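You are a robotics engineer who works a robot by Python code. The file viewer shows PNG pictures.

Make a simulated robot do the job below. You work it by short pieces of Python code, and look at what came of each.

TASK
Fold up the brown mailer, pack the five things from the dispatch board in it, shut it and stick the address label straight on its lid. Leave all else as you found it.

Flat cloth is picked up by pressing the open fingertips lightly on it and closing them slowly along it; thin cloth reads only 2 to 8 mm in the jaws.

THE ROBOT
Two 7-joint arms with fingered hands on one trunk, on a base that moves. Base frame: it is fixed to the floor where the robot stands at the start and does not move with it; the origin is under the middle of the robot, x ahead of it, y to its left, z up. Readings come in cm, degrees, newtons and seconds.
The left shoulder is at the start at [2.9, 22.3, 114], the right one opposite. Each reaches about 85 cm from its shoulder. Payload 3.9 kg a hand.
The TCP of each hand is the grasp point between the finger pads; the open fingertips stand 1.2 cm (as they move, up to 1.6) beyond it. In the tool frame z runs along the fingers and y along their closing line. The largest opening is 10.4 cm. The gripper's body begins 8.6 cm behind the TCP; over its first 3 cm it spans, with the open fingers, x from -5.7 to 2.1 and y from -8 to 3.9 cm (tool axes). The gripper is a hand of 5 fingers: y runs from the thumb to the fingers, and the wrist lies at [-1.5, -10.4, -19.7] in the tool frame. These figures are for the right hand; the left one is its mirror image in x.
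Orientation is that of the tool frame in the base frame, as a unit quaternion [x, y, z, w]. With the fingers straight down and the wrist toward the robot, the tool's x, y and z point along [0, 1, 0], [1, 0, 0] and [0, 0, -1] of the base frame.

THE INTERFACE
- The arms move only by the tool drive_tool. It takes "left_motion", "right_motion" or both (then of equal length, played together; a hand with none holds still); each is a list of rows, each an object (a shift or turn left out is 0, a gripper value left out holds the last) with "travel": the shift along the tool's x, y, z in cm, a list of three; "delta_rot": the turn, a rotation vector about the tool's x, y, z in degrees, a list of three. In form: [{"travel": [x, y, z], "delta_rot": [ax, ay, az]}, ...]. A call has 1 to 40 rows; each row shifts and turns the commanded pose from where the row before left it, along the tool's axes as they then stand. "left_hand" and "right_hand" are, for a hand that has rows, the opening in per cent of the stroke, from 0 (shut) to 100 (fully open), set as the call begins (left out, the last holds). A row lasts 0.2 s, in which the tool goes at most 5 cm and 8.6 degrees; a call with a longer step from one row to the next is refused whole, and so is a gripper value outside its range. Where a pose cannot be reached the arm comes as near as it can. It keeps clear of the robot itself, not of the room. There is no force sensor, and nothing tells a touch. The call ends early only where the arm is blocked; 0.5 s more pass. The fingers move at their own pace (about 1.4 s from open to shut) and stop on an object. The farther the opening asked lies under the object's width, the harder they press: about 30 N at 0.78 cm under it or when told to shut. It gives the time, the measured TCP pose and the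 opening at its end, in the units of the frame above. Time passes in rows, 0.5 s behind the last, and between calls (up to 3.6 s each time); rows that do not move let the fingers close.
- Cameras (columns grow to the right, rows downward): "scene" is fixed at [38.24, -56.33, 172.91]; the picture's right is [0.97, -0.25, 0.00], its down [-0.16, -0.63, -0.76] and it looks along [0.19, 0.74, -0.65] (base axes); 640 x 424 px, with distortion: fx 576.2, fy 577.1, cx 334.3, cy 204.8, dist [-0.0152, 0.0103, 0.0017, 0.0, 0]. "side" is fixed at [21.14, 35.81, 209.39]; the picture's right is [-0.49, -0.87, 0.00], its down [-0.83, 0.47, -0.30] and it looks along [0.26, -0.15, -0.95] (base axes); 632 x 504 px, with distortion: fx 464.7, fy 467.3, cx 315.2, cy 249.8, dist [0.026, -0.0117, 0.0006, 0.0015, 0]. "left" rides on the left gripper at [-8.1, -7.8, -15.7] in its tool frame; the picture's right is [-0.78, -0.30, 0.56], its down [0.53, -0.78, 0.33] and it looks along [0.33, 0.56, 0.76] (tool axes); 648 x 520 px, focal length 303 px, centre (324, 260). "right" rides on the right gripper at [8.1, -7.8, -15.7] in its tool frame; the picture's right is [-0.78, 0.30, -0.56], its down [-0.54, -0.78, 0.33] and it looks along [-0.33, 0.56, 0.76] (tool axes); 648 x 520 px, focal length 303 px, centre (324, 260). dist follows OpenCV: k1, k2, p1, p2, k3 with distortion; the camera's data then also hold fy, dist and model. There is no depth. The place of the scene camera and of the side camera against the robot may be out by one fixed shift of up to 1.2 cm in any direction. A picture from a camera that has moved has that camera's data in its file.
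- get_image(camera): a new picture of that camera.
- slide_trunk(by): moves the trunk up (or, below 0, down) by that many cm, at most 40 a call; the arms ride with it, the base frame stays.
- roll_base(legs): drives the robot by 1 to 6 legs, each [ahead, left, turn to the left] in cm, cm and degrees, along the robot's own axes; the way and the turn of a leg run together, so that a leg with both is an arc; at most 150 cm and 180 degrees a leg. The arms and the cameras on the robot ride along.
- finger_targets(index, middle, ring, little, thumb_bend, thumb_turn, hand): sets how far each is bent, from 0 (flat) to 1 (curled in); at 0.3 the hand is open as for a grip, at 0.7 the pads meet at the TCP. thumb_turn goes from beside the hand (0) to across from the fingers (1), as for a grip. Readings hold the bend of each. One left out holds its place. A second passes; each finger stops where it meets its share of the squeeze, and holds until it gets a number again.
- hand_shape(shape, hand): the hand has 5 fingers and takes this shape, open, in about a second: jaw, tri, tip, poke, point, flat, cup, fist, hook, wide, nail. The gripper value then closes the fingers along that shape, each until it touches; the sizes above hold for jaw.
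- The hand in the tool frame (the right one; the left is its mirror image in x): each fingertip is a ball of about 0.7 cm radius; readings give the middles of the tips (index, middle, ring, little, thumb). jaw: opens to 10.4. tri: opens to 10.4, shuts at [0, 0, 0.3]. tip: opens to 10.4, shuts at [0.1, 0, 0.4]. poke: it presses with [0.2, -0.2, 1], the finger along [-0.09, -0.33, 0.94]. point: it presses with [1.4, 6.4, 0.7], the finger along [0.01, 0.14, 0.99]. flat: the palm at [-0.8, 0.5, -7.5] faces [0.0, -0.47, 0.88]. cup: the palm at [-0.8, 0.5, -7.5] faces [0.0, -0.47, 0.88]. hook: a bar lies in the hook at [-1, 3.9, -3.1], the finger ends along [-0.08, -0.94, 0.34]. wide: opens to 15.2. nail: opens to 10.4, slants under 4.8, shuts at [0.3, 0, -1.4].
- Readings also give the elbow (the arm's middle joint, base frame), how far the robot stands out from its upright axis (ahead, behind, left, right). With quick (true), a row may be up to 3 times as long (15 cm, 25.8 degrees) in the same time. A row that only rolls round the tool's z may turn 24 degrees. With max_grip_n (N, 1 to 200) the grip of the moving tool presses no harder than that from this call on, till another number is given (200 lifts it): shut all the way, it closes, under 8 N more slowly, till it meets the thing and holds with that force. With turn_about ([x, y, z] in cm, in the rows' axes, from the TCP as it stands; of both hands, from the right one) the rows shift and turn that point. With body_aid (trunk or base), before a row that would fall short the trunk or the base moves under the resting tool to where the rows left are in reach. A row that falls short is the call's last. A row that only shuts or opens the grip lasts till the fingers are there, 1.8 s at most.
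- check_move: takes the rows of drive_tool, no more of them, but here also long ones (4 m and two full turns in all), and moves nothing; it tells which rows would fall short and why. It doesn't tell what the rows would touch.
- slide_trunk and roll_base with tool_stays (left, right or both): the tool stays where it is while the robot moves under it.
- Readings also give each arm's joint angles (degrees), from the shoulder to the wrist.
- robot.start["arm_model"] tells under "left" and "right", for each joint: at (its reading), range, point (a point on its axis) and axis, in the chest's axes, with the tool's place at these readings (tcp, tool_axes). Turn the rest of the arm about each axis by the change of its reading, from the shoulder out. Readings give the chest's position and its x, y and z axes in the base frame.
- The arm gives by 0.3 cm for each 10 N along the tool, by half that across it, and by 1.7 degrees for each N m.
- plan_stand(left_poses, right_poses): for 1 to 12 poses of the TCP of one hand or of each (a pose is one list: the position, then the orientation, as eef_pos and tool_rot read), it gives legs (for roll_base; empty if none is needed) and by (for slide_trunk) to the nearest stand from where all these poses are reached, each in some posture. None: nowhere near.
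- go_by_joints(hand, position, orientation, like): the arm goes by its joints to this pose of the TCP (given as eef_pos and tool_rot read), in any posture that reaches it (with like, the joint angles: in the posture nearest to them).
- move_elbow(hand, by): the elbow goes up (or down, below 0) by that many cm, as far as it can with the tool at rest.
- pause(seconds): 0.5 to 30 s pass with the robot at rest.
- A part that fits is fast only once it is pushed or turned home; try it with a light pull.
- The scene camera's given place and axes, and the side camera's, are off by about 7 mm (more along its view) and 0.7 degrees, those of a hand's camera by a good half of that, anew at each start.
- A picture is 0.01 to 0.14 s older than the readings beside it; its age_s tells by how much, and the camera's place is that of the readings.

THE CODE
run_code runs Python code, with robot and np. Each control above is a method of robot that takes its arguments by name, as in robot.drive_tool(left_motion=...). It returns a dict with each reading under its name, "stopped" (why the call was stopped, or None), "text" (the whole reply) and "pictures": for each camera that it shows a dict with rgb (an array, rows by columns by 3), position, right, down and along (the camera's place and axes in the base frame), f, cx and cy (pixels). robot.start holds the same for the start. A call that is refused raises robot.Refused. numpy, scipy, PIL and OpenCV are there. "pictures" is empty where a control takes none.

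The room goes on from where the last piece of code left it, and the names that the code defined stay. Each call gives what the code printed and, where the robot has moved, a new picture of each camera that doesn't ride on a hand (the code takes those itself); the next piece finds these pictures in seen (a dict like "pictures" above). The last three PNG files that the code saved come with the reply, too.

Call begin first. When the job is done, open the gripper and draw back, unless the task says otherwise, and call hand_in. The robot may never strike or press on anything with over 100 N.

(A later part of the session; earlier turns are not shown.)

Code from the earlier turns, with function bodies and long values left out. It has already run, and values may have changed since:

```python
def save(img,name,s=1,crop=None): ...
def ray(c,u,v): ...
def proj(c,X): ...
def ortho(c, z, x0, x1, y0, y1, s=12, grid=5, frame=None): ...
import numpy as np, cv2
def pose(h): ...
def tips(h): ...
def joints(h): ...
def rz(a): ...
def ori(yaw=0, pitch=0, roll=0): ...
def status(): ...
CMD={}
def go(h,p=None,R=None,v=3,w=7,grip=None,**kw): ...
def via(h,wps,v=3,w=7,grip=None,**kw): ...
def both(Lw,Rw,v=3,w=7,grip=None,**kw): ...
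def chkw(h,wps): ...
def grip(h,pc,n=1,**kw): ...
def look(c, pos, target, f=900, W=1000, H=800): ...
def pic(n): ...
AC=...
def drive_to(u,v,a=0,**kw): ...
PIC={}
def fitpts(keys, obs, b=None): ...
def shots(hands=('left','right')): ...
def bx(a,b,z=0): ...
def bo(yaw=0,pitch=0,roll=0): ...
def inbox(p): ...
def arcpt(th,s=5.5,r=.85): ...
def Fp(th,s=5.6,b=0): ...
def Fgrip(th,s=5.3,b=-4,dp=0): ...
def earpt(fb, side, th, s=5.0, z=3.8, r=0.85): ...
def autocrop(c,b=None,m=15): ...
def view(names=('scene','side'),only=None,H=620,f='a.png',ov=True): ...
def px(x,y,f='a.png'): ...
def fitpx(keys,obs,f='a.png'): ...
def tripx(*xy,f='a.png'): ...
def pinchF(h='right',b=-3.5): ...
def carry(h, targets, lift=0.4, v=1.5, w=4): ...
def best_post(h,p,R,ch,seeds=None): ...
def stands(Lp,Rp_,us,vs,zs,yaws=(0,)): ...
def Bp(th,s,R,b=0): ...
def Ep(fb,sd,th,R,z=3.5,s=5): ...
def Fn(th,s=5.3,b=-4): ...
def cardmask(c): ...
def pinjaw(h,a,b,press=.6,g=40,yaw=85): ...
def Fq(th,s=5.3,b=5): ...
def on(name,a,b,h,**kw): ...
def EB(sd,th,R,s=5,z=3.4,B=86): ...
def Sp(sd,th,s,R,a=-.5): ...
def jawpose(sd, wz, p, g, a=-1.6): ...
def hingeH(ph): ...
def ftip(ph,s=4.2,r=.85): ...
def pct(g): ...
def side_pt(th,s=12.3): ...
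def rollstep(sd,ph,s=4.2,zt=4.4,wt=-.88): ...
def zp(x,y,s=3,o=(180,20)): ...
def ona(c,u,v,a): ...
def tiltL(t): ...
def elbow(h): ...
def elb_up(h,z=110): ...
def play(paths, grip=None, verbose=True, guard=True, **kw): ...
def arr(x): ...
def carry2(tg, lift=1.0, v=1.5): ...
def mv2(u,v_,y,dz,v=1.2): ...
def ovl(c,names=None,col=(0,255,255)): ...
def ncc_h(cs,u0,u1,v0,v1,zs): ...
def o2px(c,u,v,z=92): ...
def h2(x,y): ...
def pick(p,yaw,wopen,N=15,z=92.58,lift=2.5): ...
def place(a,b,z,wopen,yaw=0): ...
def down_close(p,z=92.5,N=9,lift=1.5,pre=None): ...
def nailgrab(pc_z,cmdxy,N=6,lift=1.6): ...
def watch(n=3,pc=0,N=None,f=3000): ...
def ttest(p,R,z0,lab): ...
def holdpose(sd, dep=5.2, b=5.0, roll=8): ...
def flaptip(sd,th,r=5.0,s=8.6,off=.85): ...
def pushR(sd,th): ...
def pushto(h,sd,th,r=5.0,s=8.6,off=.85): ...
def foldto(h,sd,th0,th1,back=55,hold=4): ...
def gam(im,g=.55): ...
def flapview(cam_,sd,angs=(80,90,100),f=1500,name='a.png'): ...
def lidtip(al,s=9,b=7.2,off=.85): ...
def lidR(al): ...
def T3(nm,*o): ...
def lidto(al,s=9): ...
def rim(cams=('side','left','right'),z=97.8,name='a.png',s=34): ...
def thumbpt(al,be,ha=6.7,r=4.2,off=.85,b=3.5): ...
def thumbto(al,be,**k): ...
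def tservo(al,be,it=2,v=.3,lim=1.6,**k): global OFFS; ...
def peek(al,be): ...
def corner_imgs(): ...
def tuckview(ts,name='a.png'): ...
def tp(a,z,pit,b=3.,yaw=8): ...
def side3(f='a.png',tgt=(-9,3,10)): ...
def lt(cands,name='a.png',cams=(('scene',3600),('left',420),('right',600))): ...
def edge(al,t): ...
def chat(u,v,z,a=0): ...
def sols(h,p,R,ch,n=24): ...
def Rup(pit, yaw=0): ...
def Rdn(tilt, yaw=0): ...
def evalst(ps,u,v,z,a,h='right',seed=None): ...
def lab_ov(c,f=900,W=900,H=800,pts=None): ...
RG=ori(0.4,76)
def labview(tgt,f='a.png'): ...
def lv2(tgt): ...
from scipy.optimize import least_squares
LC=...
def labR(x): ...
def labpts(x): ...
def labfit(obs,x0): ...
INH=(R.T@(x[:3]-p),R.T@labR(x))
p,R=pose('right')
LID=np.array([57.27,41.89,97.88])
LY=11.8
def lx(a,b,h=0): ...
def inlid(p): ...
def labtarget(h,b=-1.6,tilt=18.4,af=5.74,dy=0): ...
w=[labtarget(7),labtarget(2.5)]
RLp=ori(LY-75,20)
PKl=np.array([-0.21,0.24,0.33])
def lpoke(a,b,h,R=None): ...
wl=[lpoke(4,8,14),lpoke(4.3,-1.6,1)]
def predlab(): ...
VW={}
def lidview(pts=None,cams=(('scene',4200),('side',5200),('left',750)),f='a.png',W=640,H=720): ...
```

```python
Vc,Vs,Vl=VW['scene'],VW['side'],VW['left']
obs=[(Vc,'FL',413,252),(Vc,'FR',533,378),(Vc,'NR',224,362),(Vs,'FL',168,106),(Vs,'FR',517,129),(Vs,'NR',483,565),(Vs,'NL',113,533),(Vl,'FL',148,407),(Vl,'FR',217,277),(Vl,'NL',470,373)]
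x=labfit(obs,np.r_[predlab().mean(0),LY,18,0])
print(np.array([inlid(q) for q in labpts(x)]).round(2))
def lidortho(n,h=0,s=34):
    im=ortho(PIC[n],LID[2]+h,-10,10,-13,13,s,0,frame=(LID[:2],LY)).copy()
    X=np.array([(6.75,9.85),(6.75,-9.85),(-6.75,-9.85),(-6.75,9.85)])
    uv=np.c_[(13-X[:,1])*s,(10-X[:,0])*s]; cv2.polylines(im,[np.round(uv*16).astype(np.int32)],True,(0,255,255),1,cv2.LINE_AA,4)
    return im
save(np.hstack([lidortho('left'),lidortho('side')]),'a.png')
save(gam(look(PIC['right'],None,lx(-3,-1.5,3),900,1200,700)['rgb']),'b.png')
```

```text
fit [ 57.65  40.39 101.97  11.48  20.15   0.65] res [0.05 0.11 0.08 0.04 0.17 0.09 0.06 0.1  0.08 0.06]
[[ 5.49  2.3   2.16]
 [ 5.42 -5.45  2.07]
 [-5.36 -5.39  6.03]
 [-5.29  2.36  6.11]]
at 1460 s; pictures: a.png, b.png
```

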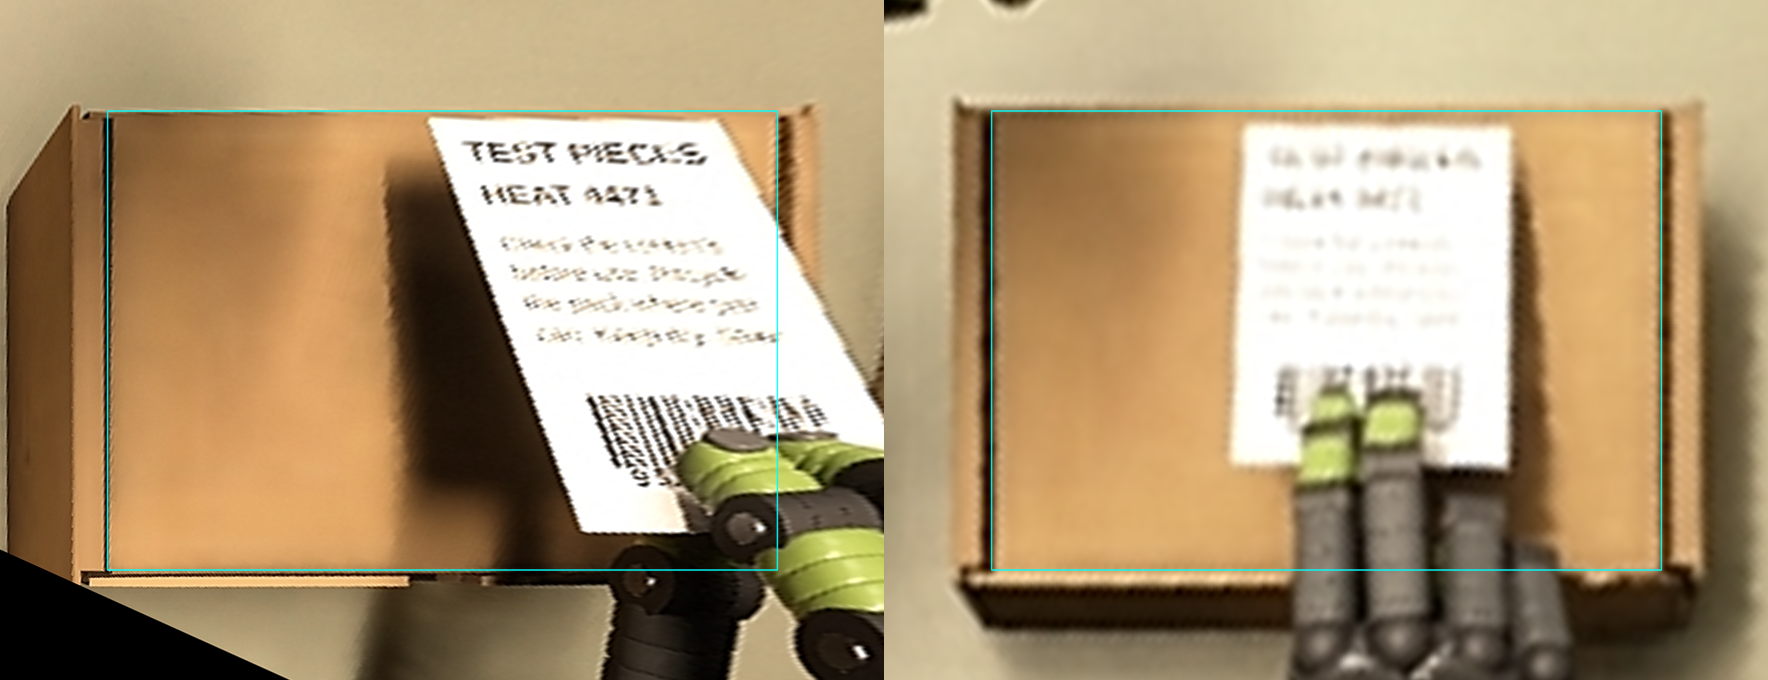

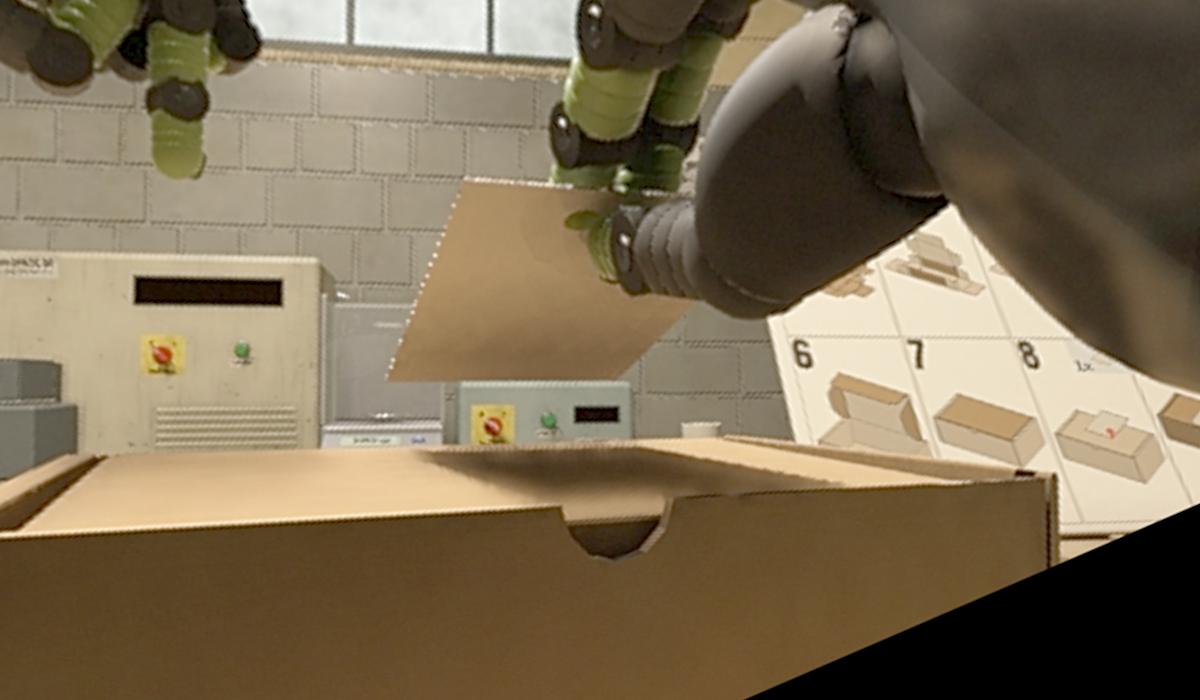

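```python
p,R=pose('right')
INH=(R.T@(x[:3]-p),R.T@labR(x))
pt,Rt=labtarget(.45,tilt=17.5)
go('right',pt,Rt,v=.4,w=1)
print(np.array([inlid(q) for q in predlab()]).round(2), inlid(tips('right')[4]).round(2))
shots()
save(np.hstack([lidortho('left'),lidortho('side')]),'a.png')
def rview(f='b.png'):
    Lk=look(PIC['right'],None,lx(-1,-1.5,1.5),1200,1500,600); im=gam(Lk['rgb']).copy()
    for q in proj(Lk,predlab()): cv2.circle(im,tuple(np.round(q).astype(int)),3,(255,0,0),1)
    X=np.array([lx(6.75,9.85),lx(6.75,-9.85)]); cv2.polylines(im,[np.round(proj(Lk,X)*16).astype(np.int32)],False,(0,255,255),1,cv2.LINE_AA,4)
    save(im,f)
rview()
```

```text
right at [ 53.25  39.39 101.55] err [ 0.   -0.15  0.07] rot 0.2 w 0.02 marg 41
[[ 5.71  2.11  0.51]
 [ 5.7  -5.64  0.5 ]
 [-5.25 -5.63  3.97]
 [-5.23  2.12  3.98]] [-4.4  -1.63  3.08]
at 1462 s; pictures: scene, side, a.png, b.png
```

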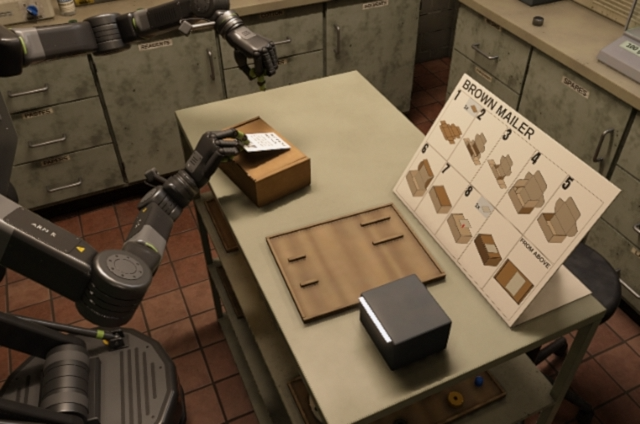

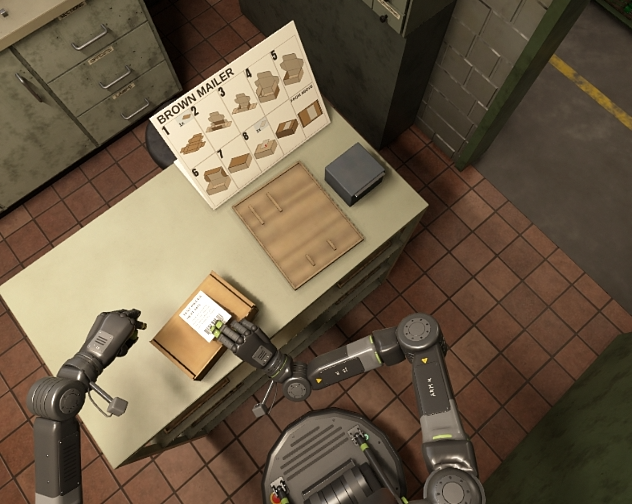

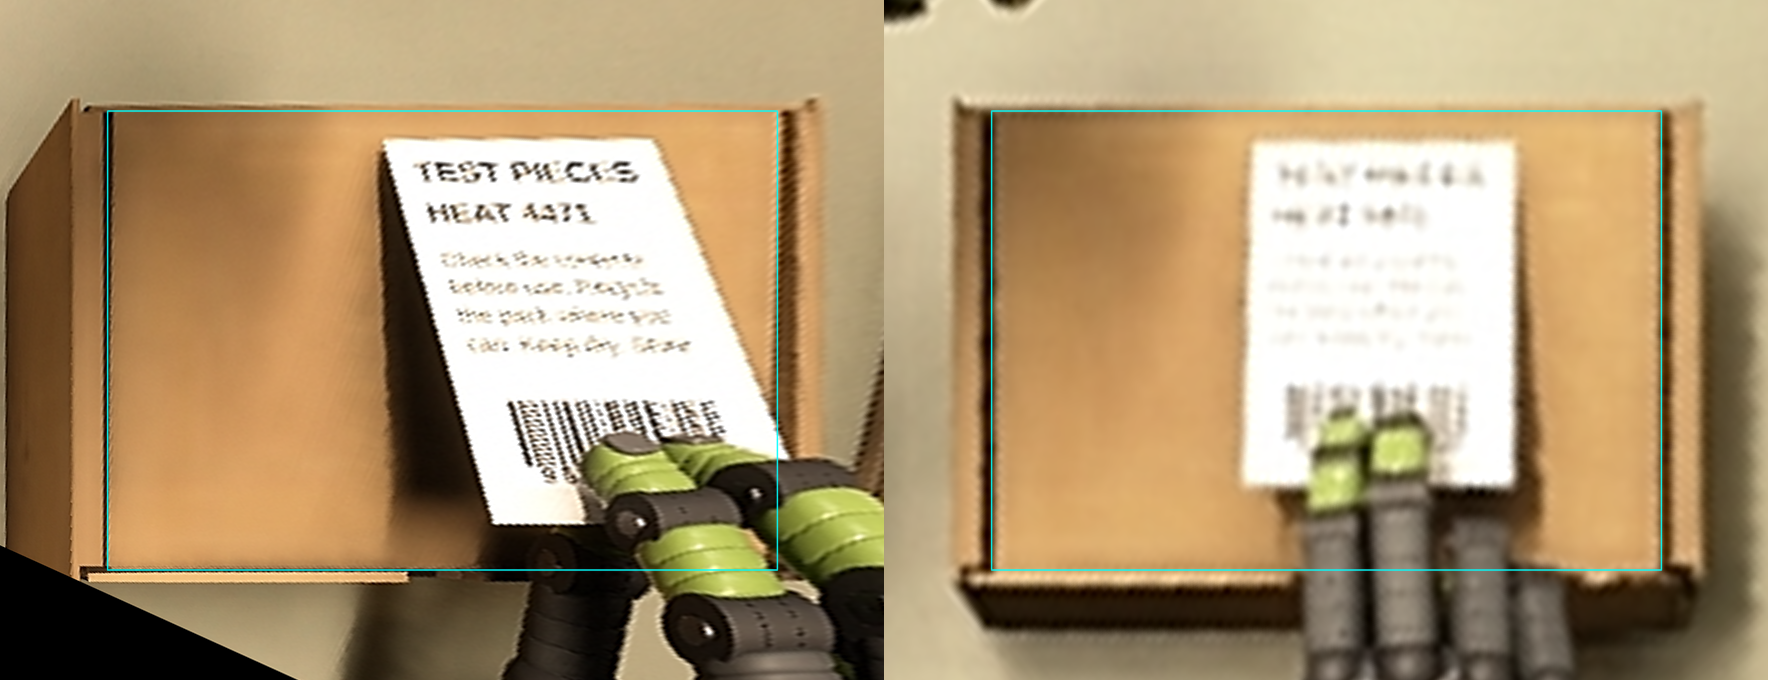

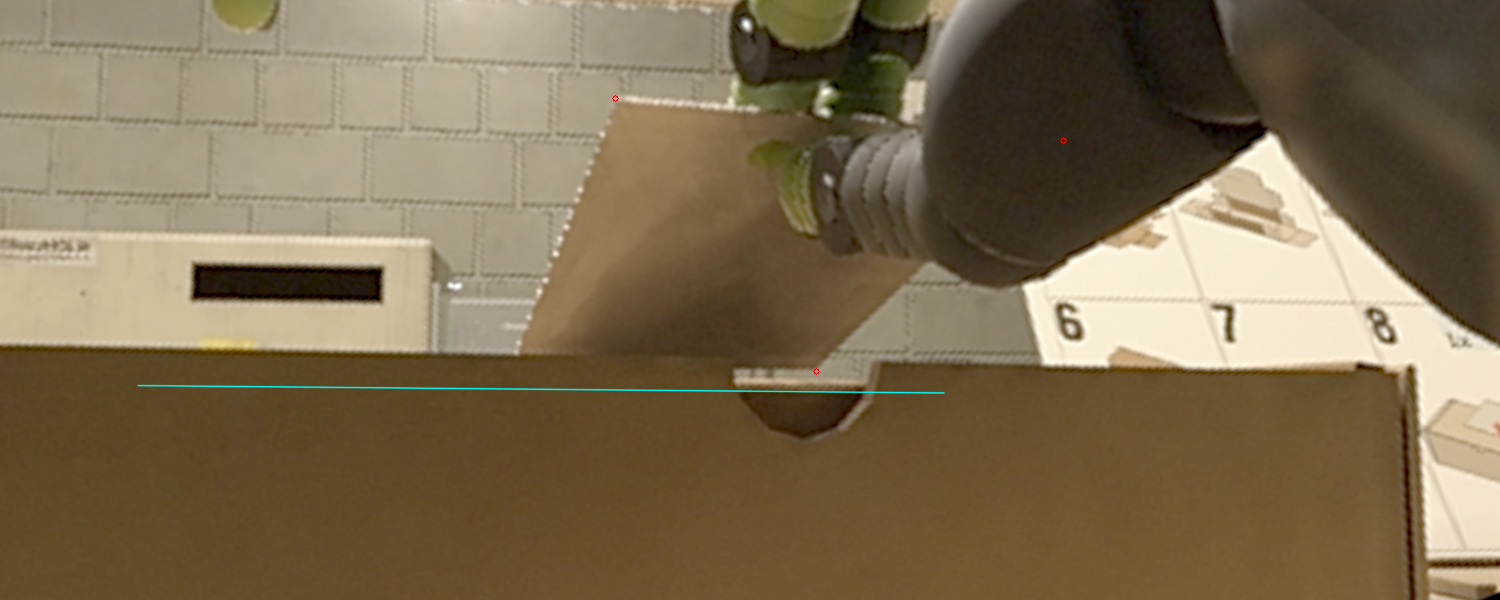

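```python
go('right',CMD['right'][0]+[0,0,-.27],CMD['right'][1],v=.15)
print(np.array([inlid(q) for q in predlab()]).round(2), inlid(tips('right')[4]).round(2))
via('left',[lpoke(4.5,-1.7,6),lpoke(4.5,-1.7,2.2)],v=1.2)
print(inlid(tips('left')[0]).round(2))
shots()
save(np.hstack([lidortho('left'),lidortho('side')]),'a.png')
save(np.hstack([gam(look(PIC['scene'],None,lx(0,-1.5,2),4200,900,650)['rgb']),gam(look(PIC['left'],None,lx(0,-1.5,2),800,900,650)['rgb'],.9)]),'b.png')
```

```text
right at [ 53.35  39.36 101.21] err [ 0.1  -0.18  0.  ] rot 0.2 w 0.02 marg 41
[[ 5.8   2.06  0.17]
 [ 5.79 -5.69  0.16]
 [-5.16 -5.67  3.63]
 [-5.14  2.08  3.64]] [-4.32 -1.68  2.74]
left at [ 62.1   41.62 100.28] err [ 0.04  0.07 -0.03] rot 0.4 w 0.02 marg 51
[ 4.58 -1.5   2.18]
at 1466 s; pictures: scene, side, a.png, b.png
```

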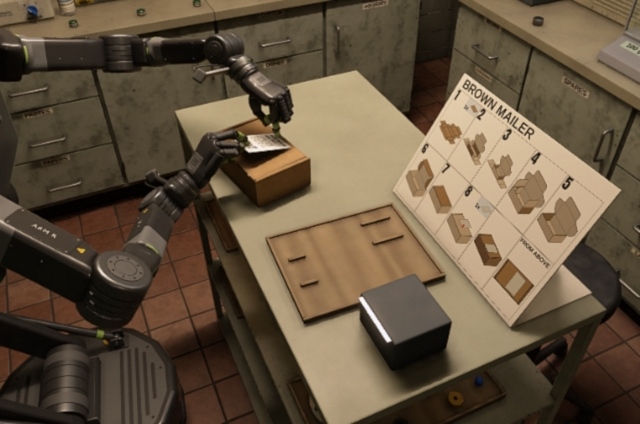

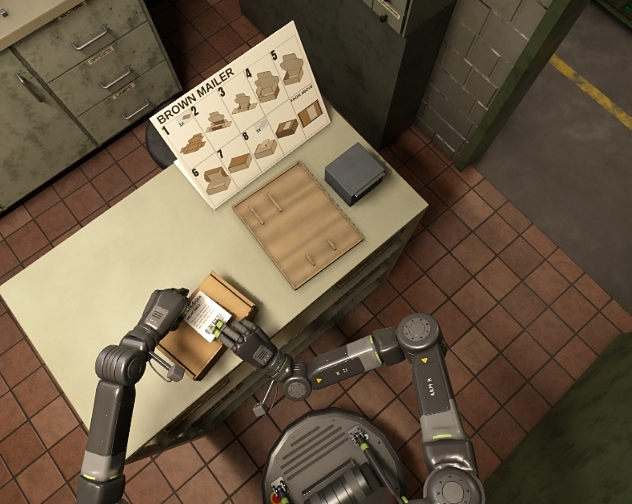

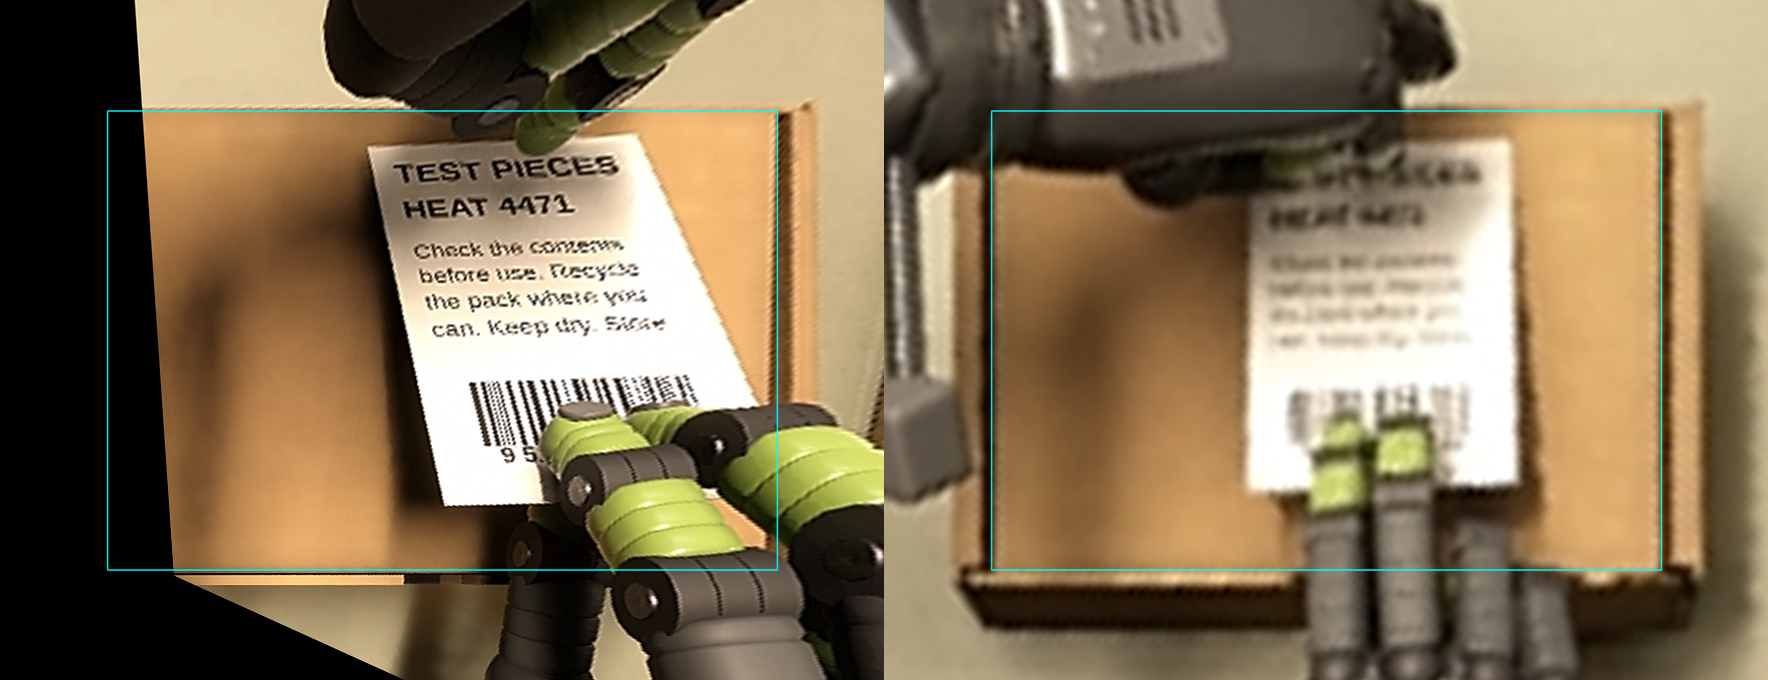

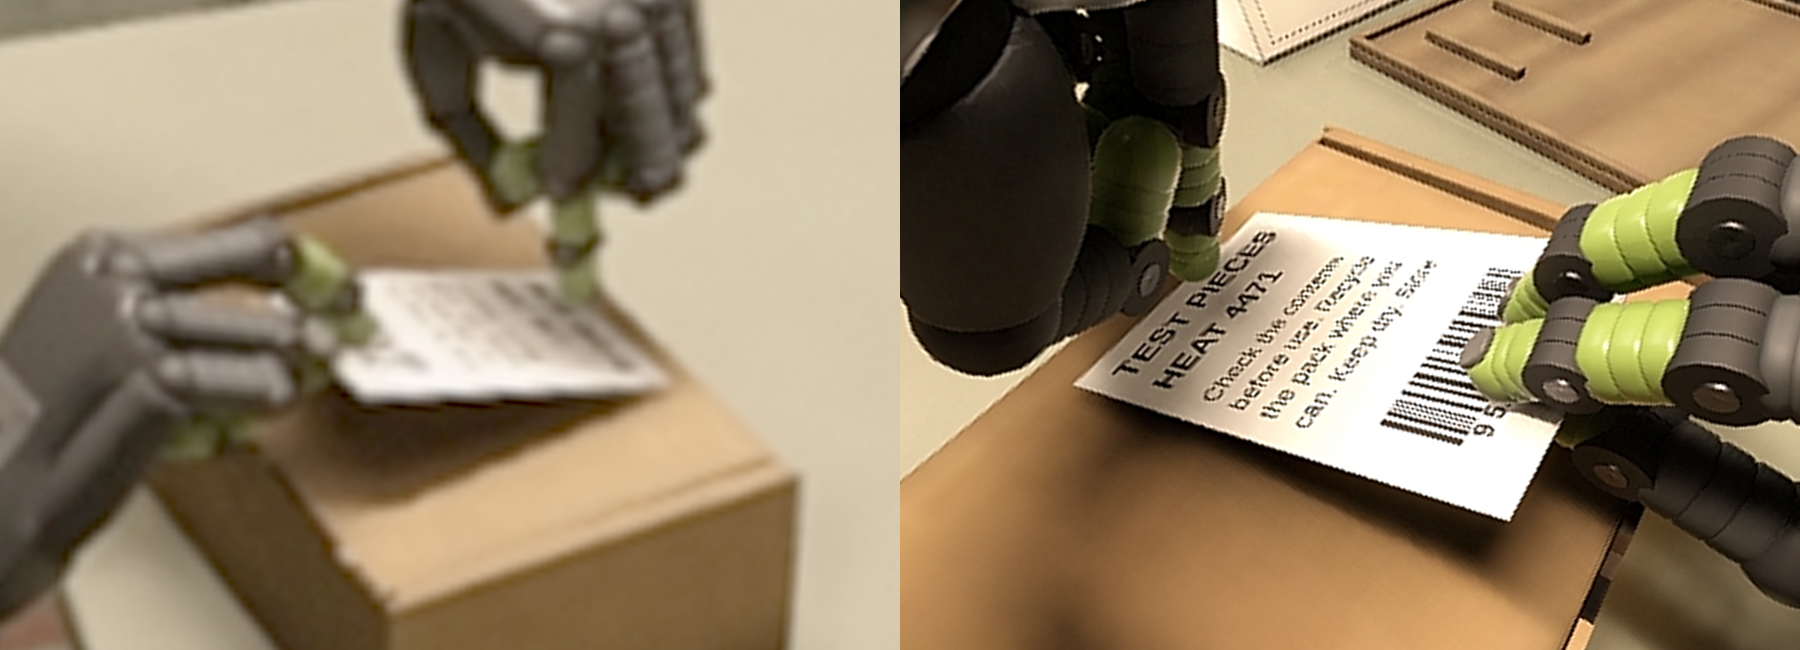

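```python
def label_edges(names,x0,it=3,show=True):
    # sub-pixel fit of the white label's outline in several cameras
    x=x0.copy()
    for k in range(it):
        pts=labpts(x); obs=[]
        for n in names:
            c=PIC[n]; dist=np.linalg.norm(pts.mean(0)-c['position']) if 'position' in c else 100
            Lk=look(c,None,pts.mean(0),30*np.linalg.norm(ray(c,10,10)[0]-pts.mean(0)),700,700)
            g=Lk['rgb'].astype(np.float32)[...,2]; g=cv2.GaussianBlur(g,(0,0),1.)
            uv=proj(Lk,pts); cen=uv.mean(0)
            for i in range(4):
                A,B=uv[i],uv[(i+1)%4]; t=(B-A)/np.linalg.norm(B-A); nn=np.array([-t[1],t[0]]); nn*=np.sign(nn@(A-cen))
                for s in np.linspace(.06,.94,16):
                    q=A+s*(B-A); ds=np.arange(-14,14.1,.5); Q=(q+ds[:,None]*nn).astype(np.float32)
                    pr=cv2.remap(g,Q[:,0][None],Q[:,1][None],cv2.INTER_LINEAR)[0]
                    hi,lo=pr[:8].mean(),pr[-8:].mean()
                    if hi<150 or hi-lo<50 or pr[:8].std()>14: continue
                    j=np.argmin(np.gradient(pr)); obs.append((n,Lk,i,Q[j]))
        RY=[(i,)+tuple(ray(Lk,*q)) for n,Lk,i,q in obs]
        def f(x):
            P_=labpts(x); out=[]
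            for i,o,d in RY:
                e=P_[(i+1)%4]-P_[i]; m=np.cross(d,e); out.append((P_[i]-o)@m/np.linalg.norm(m))
            return np.r_[out,.01*(x-x0)]
        s=least_squares(f,x,loss='soft_l1',f_scale=.05); x=s.x
    print(names,'n',{n:sum(1 for o in obs if o[0]==n) for n in names},'x',x.round(2),'yaw off',(x[3]-LY).round(2),'rms',np.median(np.abs(s.fun)).round(3))
    print(np.array([inlid(q) for q in labpts(x)]).round(2).tolist())
    return x
x0=np.r_[predlab().mean(0),LY+1,17.5,0]
xa=label_edges(('left','side','scene'),x0)
xb=label_edges(('left',),xa); xc=label_edges(('side','scene'),xa)
p,R=pose('right'); print((R.T@(tips('right')-p).T).T.round(2))
```

```text
('left', 'side', 'scene') n {'left': 28, 'side': 37, 'scene': 19} x [57.87 40.3  99.74 12.89 16.79 -0.93] yaw off 1.09 rms 0.027
[[5.66, 2.3, 0.14], [5.85, -5.44, 0.26], [-5.14, -5.65, 3.58], [-5.32, 2.09, 3.46]]
('left',) n {'left': 28} x [57.84 40.28 99.76 12.61 17.11 -1.27] yaw off 0.81 rms 0.004
[[5.63, 2.26, 0.11], [5.79, -5.48, 0.27], [-5.18, -5.64, 3.65], [-5.34, 2.11, 3.49]]
('side', 'scene') n {'side': 37, 'scene': 20} x [57.88 40.33 99.67 12.86 16.97 -0.79] yaw off 1.06 rms 0.03
[[5.68, 2.32, 0.06], [5.85, -5.42, 0.16], [-5.13, -5.63, 3.51], [-5.3, 2.12, 3.41]]
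[[ 0.81  0.6   0.42]
 [-0.86  0.51  0.37]
 [-2.5  -0.43 -6.5 ]
 [-3.76 -0.61 -7.11]
 [ 0.01 -0.57  0.16]]
at 1466 s; pictures: none, as the robot has not moved
```

```python
pc,Rc=CMD['right']; piv=lx(5.75,-1.57,.2); Q=rz(-1.0)
go('right',piv+Q@(pc-piv)+[0,0,.03],Q@Rc,v=.15,w=.5)
shots(); xa=label_edges(('left','side','scene'),xa)
go('left',*lpoke(4.5,-1.75,1.15),v=.2)
print(inlid(tips('left')[0]).round(2))
shots(); xa=label_edges(('left','side','scene'),xa)
save(np.hstack([gam(look(PIC['scene'],None,lx(0,-1.5,2),4200,900,650)['rgb']),gam(look(PIC['left'],None,lx(0,-1.5,2),800,900,650)['rgb'],.9)]),'b.png')
```

```text
right at [ 53.42  39.62 101.2 ] err [ 0.2  -0.1  -0.04] rot 0.3 w 0.02 marg 41
Traceback (most recent call last):
  File "code219", line 3, in <module>
    shots(); xa=label_edges(('left','side','scene'),xa)
    ~~~~~^^
  File "code13", line 7, in pic
    c=fix(camT(cam(n)),n)
  File "code13", line 4, in fix
    e=CAL[n] if e is None else e; R=Rc(c).T; d=dict(c); d['position']=c['position']+R@e[:3]
                                    ~~^^^
TypeError: 'numpy.ndarray' object is not callable
at 1467 s; pictures: scene, side
```

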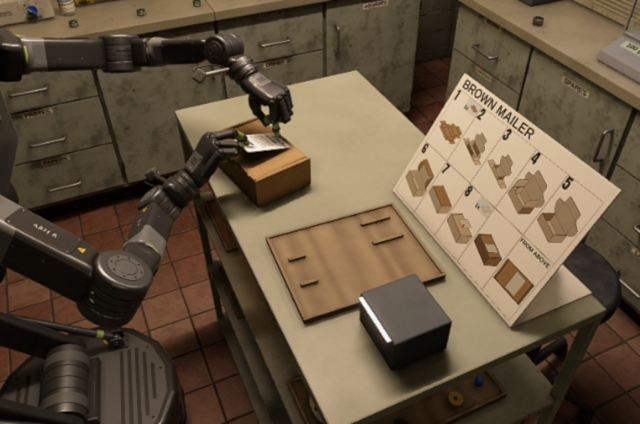

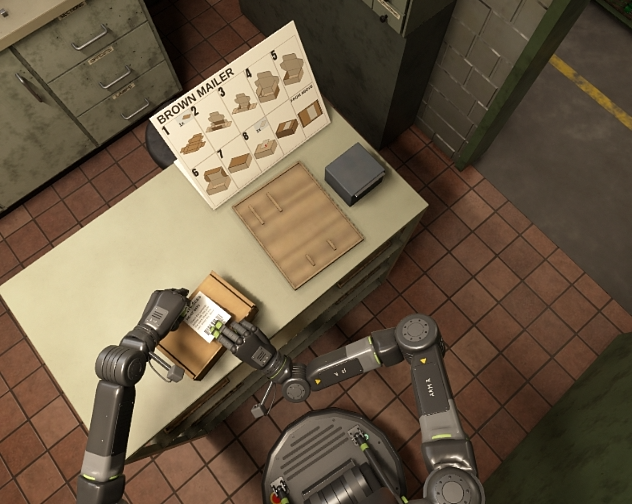

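```python
def Rc(c): return np.array([c['right'],c['down'],c['along']])
old=AC[17]; new=pic('scene')
print(old['position'],new['position'],old['along'],new['along'],old['right'],new['right'])
shots(); xa=label_edges(('left','side','scene'),xa)
```

```text
[ 27.03 -63.71 173.48] [ 27.03 -63.71 173.48] [ 0.32  0.69 -0.65] [ 0.32  0.69 -0.65] [ 0.91 -0.42  0.01] [ 0.91 -0.42  0.01]
('left', 'side', 'scene') n {'left': 26, 'side': 37, 'scene': 19} x [57.86 40.49 99.72 12.13 16.75 -0.97] yaw off 0.33 rms 0.02
[[5.74, 2.41, 0.12], [5.82, -5.33, 0.25], [-5.17, -5.4, 3.56], [-5.25, 2.35, 3.43]]
at 1467 s; pictures: none, as the robot has not moved
```

```python
go('left',*lpoke(4.5,-1.65,1.05),v=.2)
print(inlid(tips('left')[0]).round(2))
shots(); xa=label_edges(('left','side','scene'),xa)
def two(f='b.png'): save(np.hstack([gam(look(PIC['scene'],None,lx(0,-1.5,2),4200,900,650)['rgb']),gam(look(PIC['left'],None,lx(0,-1.5,2),800,900,650)['rgb'],.9)]),f)
two()
```

```text
left at [62.09 41.55 99.39] err [ 0.05 -0.04  0.23] rot 0.2 w 0.02 marg 50
[ 4.56 -1.57  1.29]
('left', 'side', 'scene') n {'left': 25, 'side': 36, 'scene': 21} x [57.88 40.49 99.68 11.91 17.31  0.88] yaw off 0.11 rms 0.031
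[[5.8, 2.39, 0.15], [5.78, -5.36, 0.03], [-5.18, -5.38, 3.45], [-5.16, 2.37, 3.56]]
at 1468 s; pictures: scene, side, b.png
```

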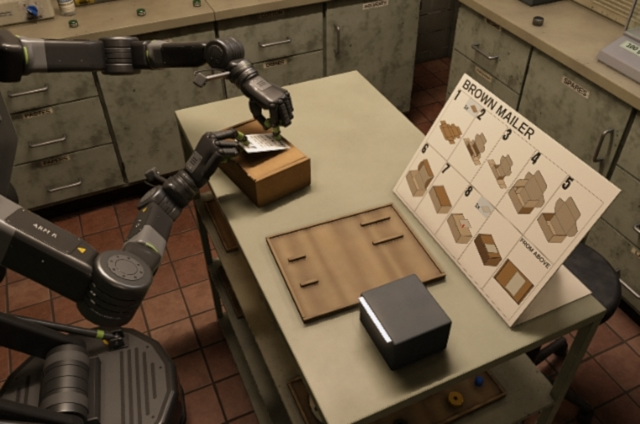

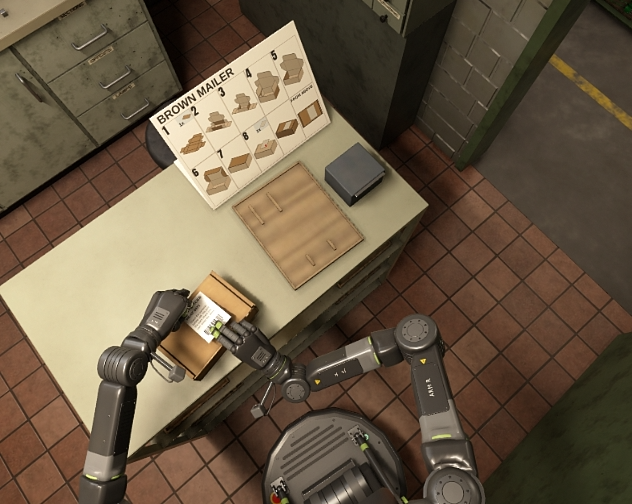

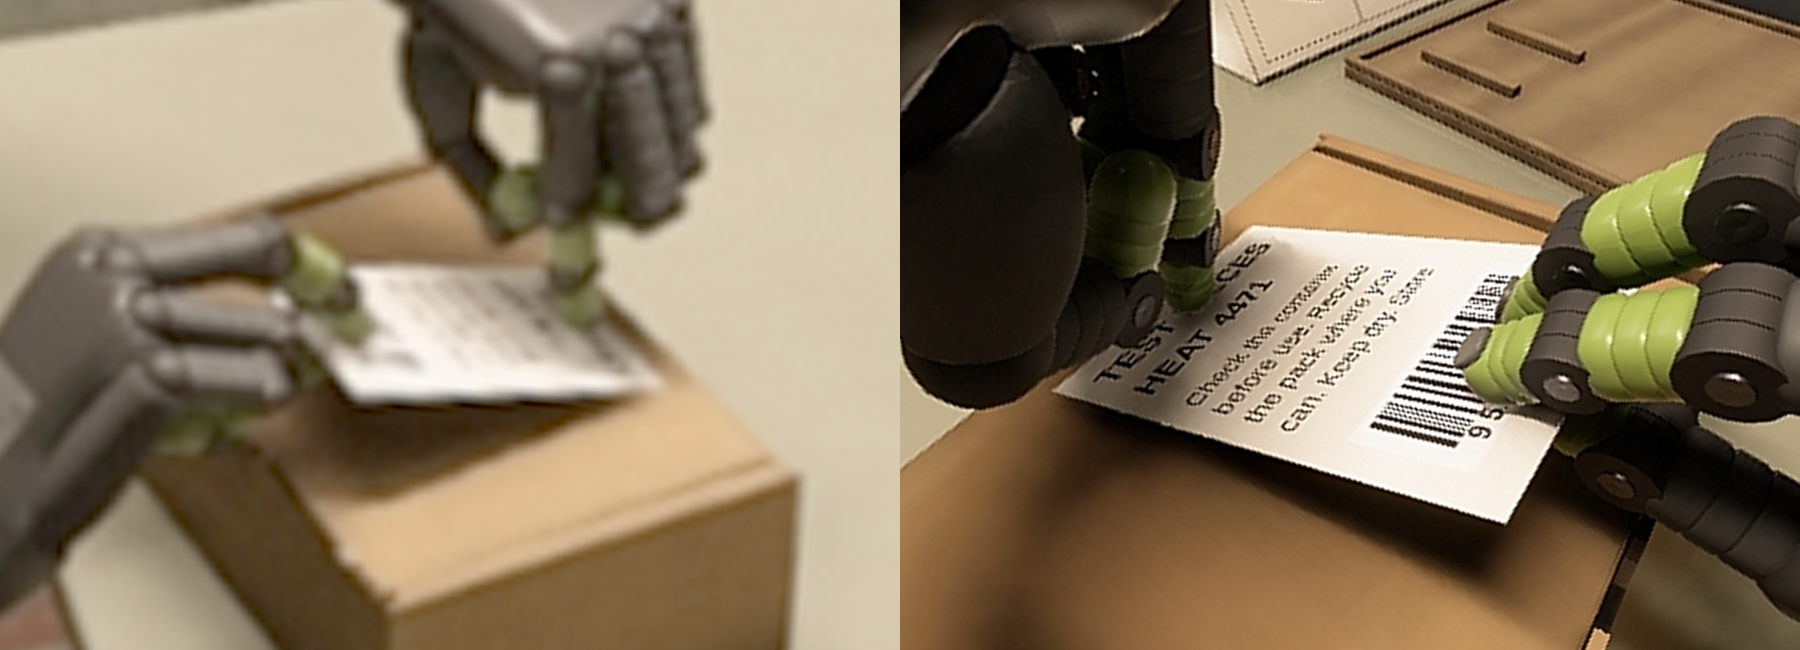

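```python
grip('right',9,4)
print(np.array([inlid(t) for t in tips('right')]).round(2), inlid(tips('left')[0]).round(2))
shots(); xa=label_edges(('left','side','scene'),xa+np.array([0,0,-.2,0,-2,0]))
two(); rview('a.png')
```

```text
right at [ 53.41  39.64 101.18] err [ 0.19 -0.07 -0.06] rot 0.3 w 0.92 marg 41
[[ -3.61  -0.57   4.21]
 [ -3.65  -2.29   4.26]
 [-10.65  -3.97   4.26]
 [-11.27  -5.24   4.23]
 [ -4.27  -1.37   2.28]] [ 4.56 -1.59  1.26]
('left', 'side', 'scene') n {'left': 26, 'side': 35, 'scene': 27} x [57.83 40.48 99.52 11.92 15.51  0.83] yaw off 0.12 rms 0.029
[[5.8, 2.39, 0.16], [5.78, -5.36, 0.05], [-5.28, -5.38, 3.12], [-5.26, 2.37, 3.23]]
at 1471 s; pictures: scene, side, b.png, a.png
```

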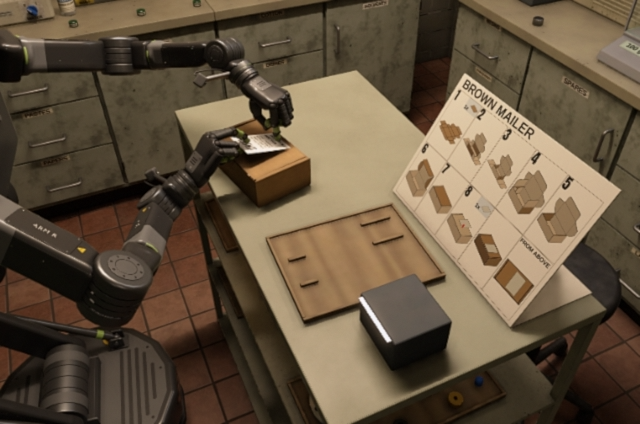

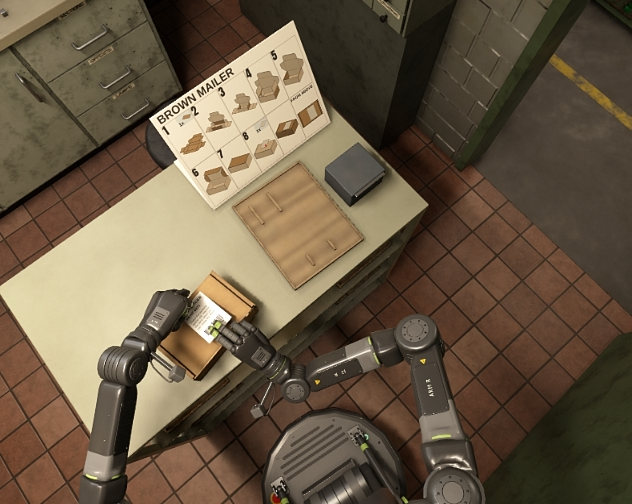

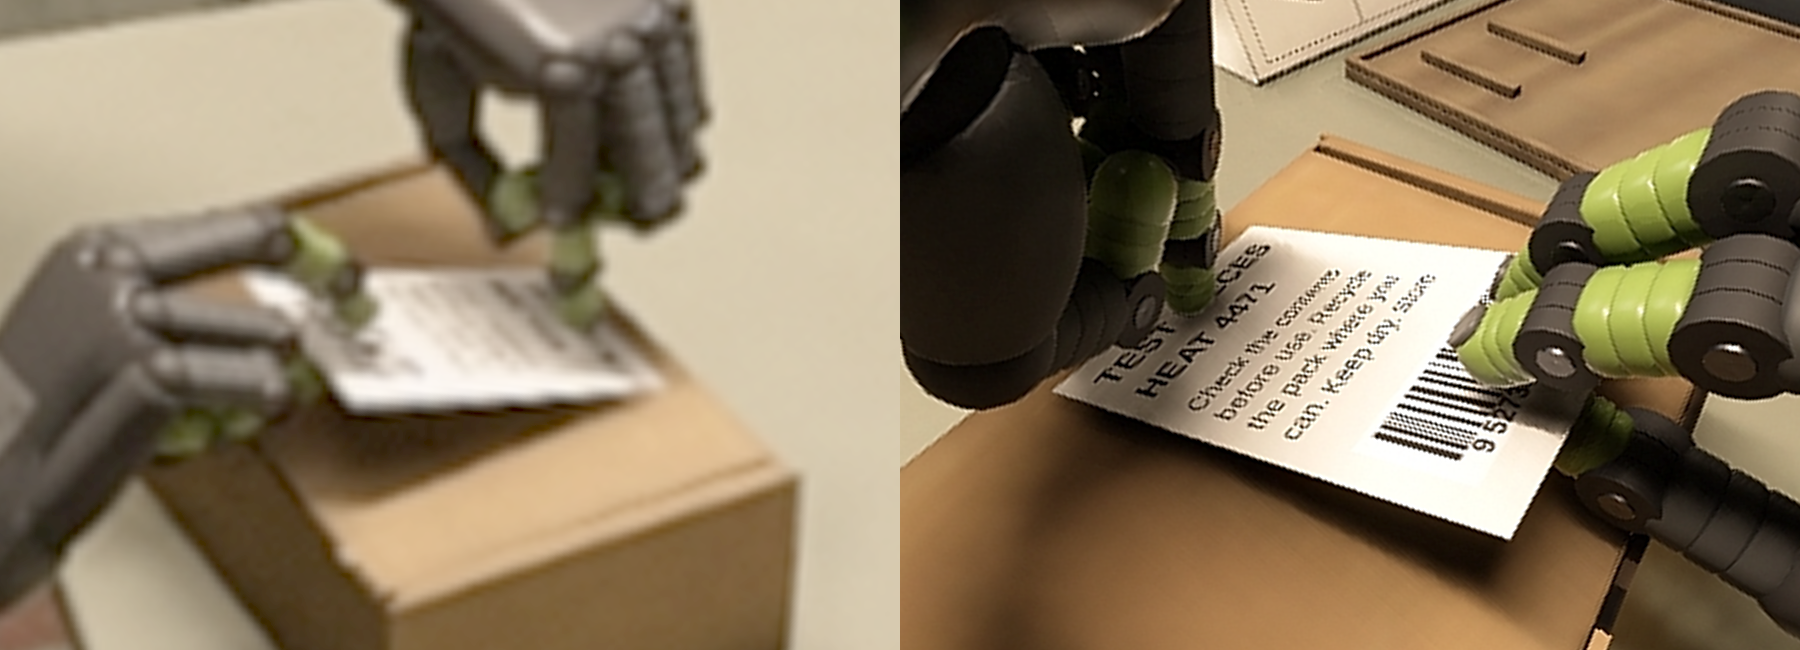

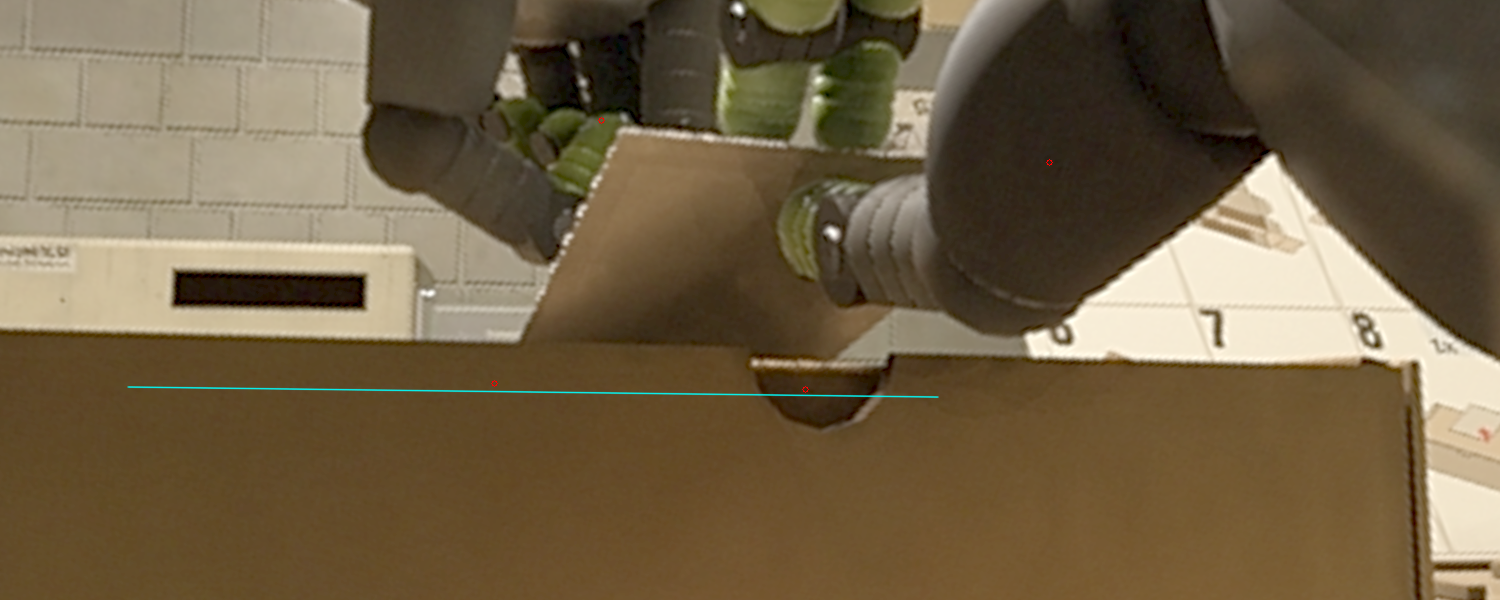

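```python
pr_,Rr_=CMD['right']; dA=rz(LY)@np.array([-1.,0,0])
both([lpoke(4.5,-1.65,.95),lpoke(4.5,-1.65,.75)],[(pr_+1.0*dA+[0,0,-.15],Rr_),(pr_+2.6*dA+[0,0,-.3],Rr_)],v=.2)
print(np.array([inlid(t) for t in tips('right')]).round(2), inlid(tips('left')[0]).round(2))
shots()
two(); save(np.hstack([lidortho('left'),lidortho('side')]),'a.png')
```

```text
left at [62.08 41.52 98.93] err [ 0.03 -0.07  0.07] rot 0.2 w 0.02 marg 50
right at [ 50.86  39.07 100.98] err [ 0.18 -0.11  0.04] rot 0.3 w 1.06 marg 37
[[ -6.28  -0.55   4.17]
 [ -6.21  -2.36   4.22]
 [-12.46  -4.05   3.58]
 [-13.06  -5.25   3.67]
 [ -6.93  -1.45   1.83]] [ 4.48 -1.5   0.75]
at 1475 s; pictures: scene, side, b.png, a.png
```

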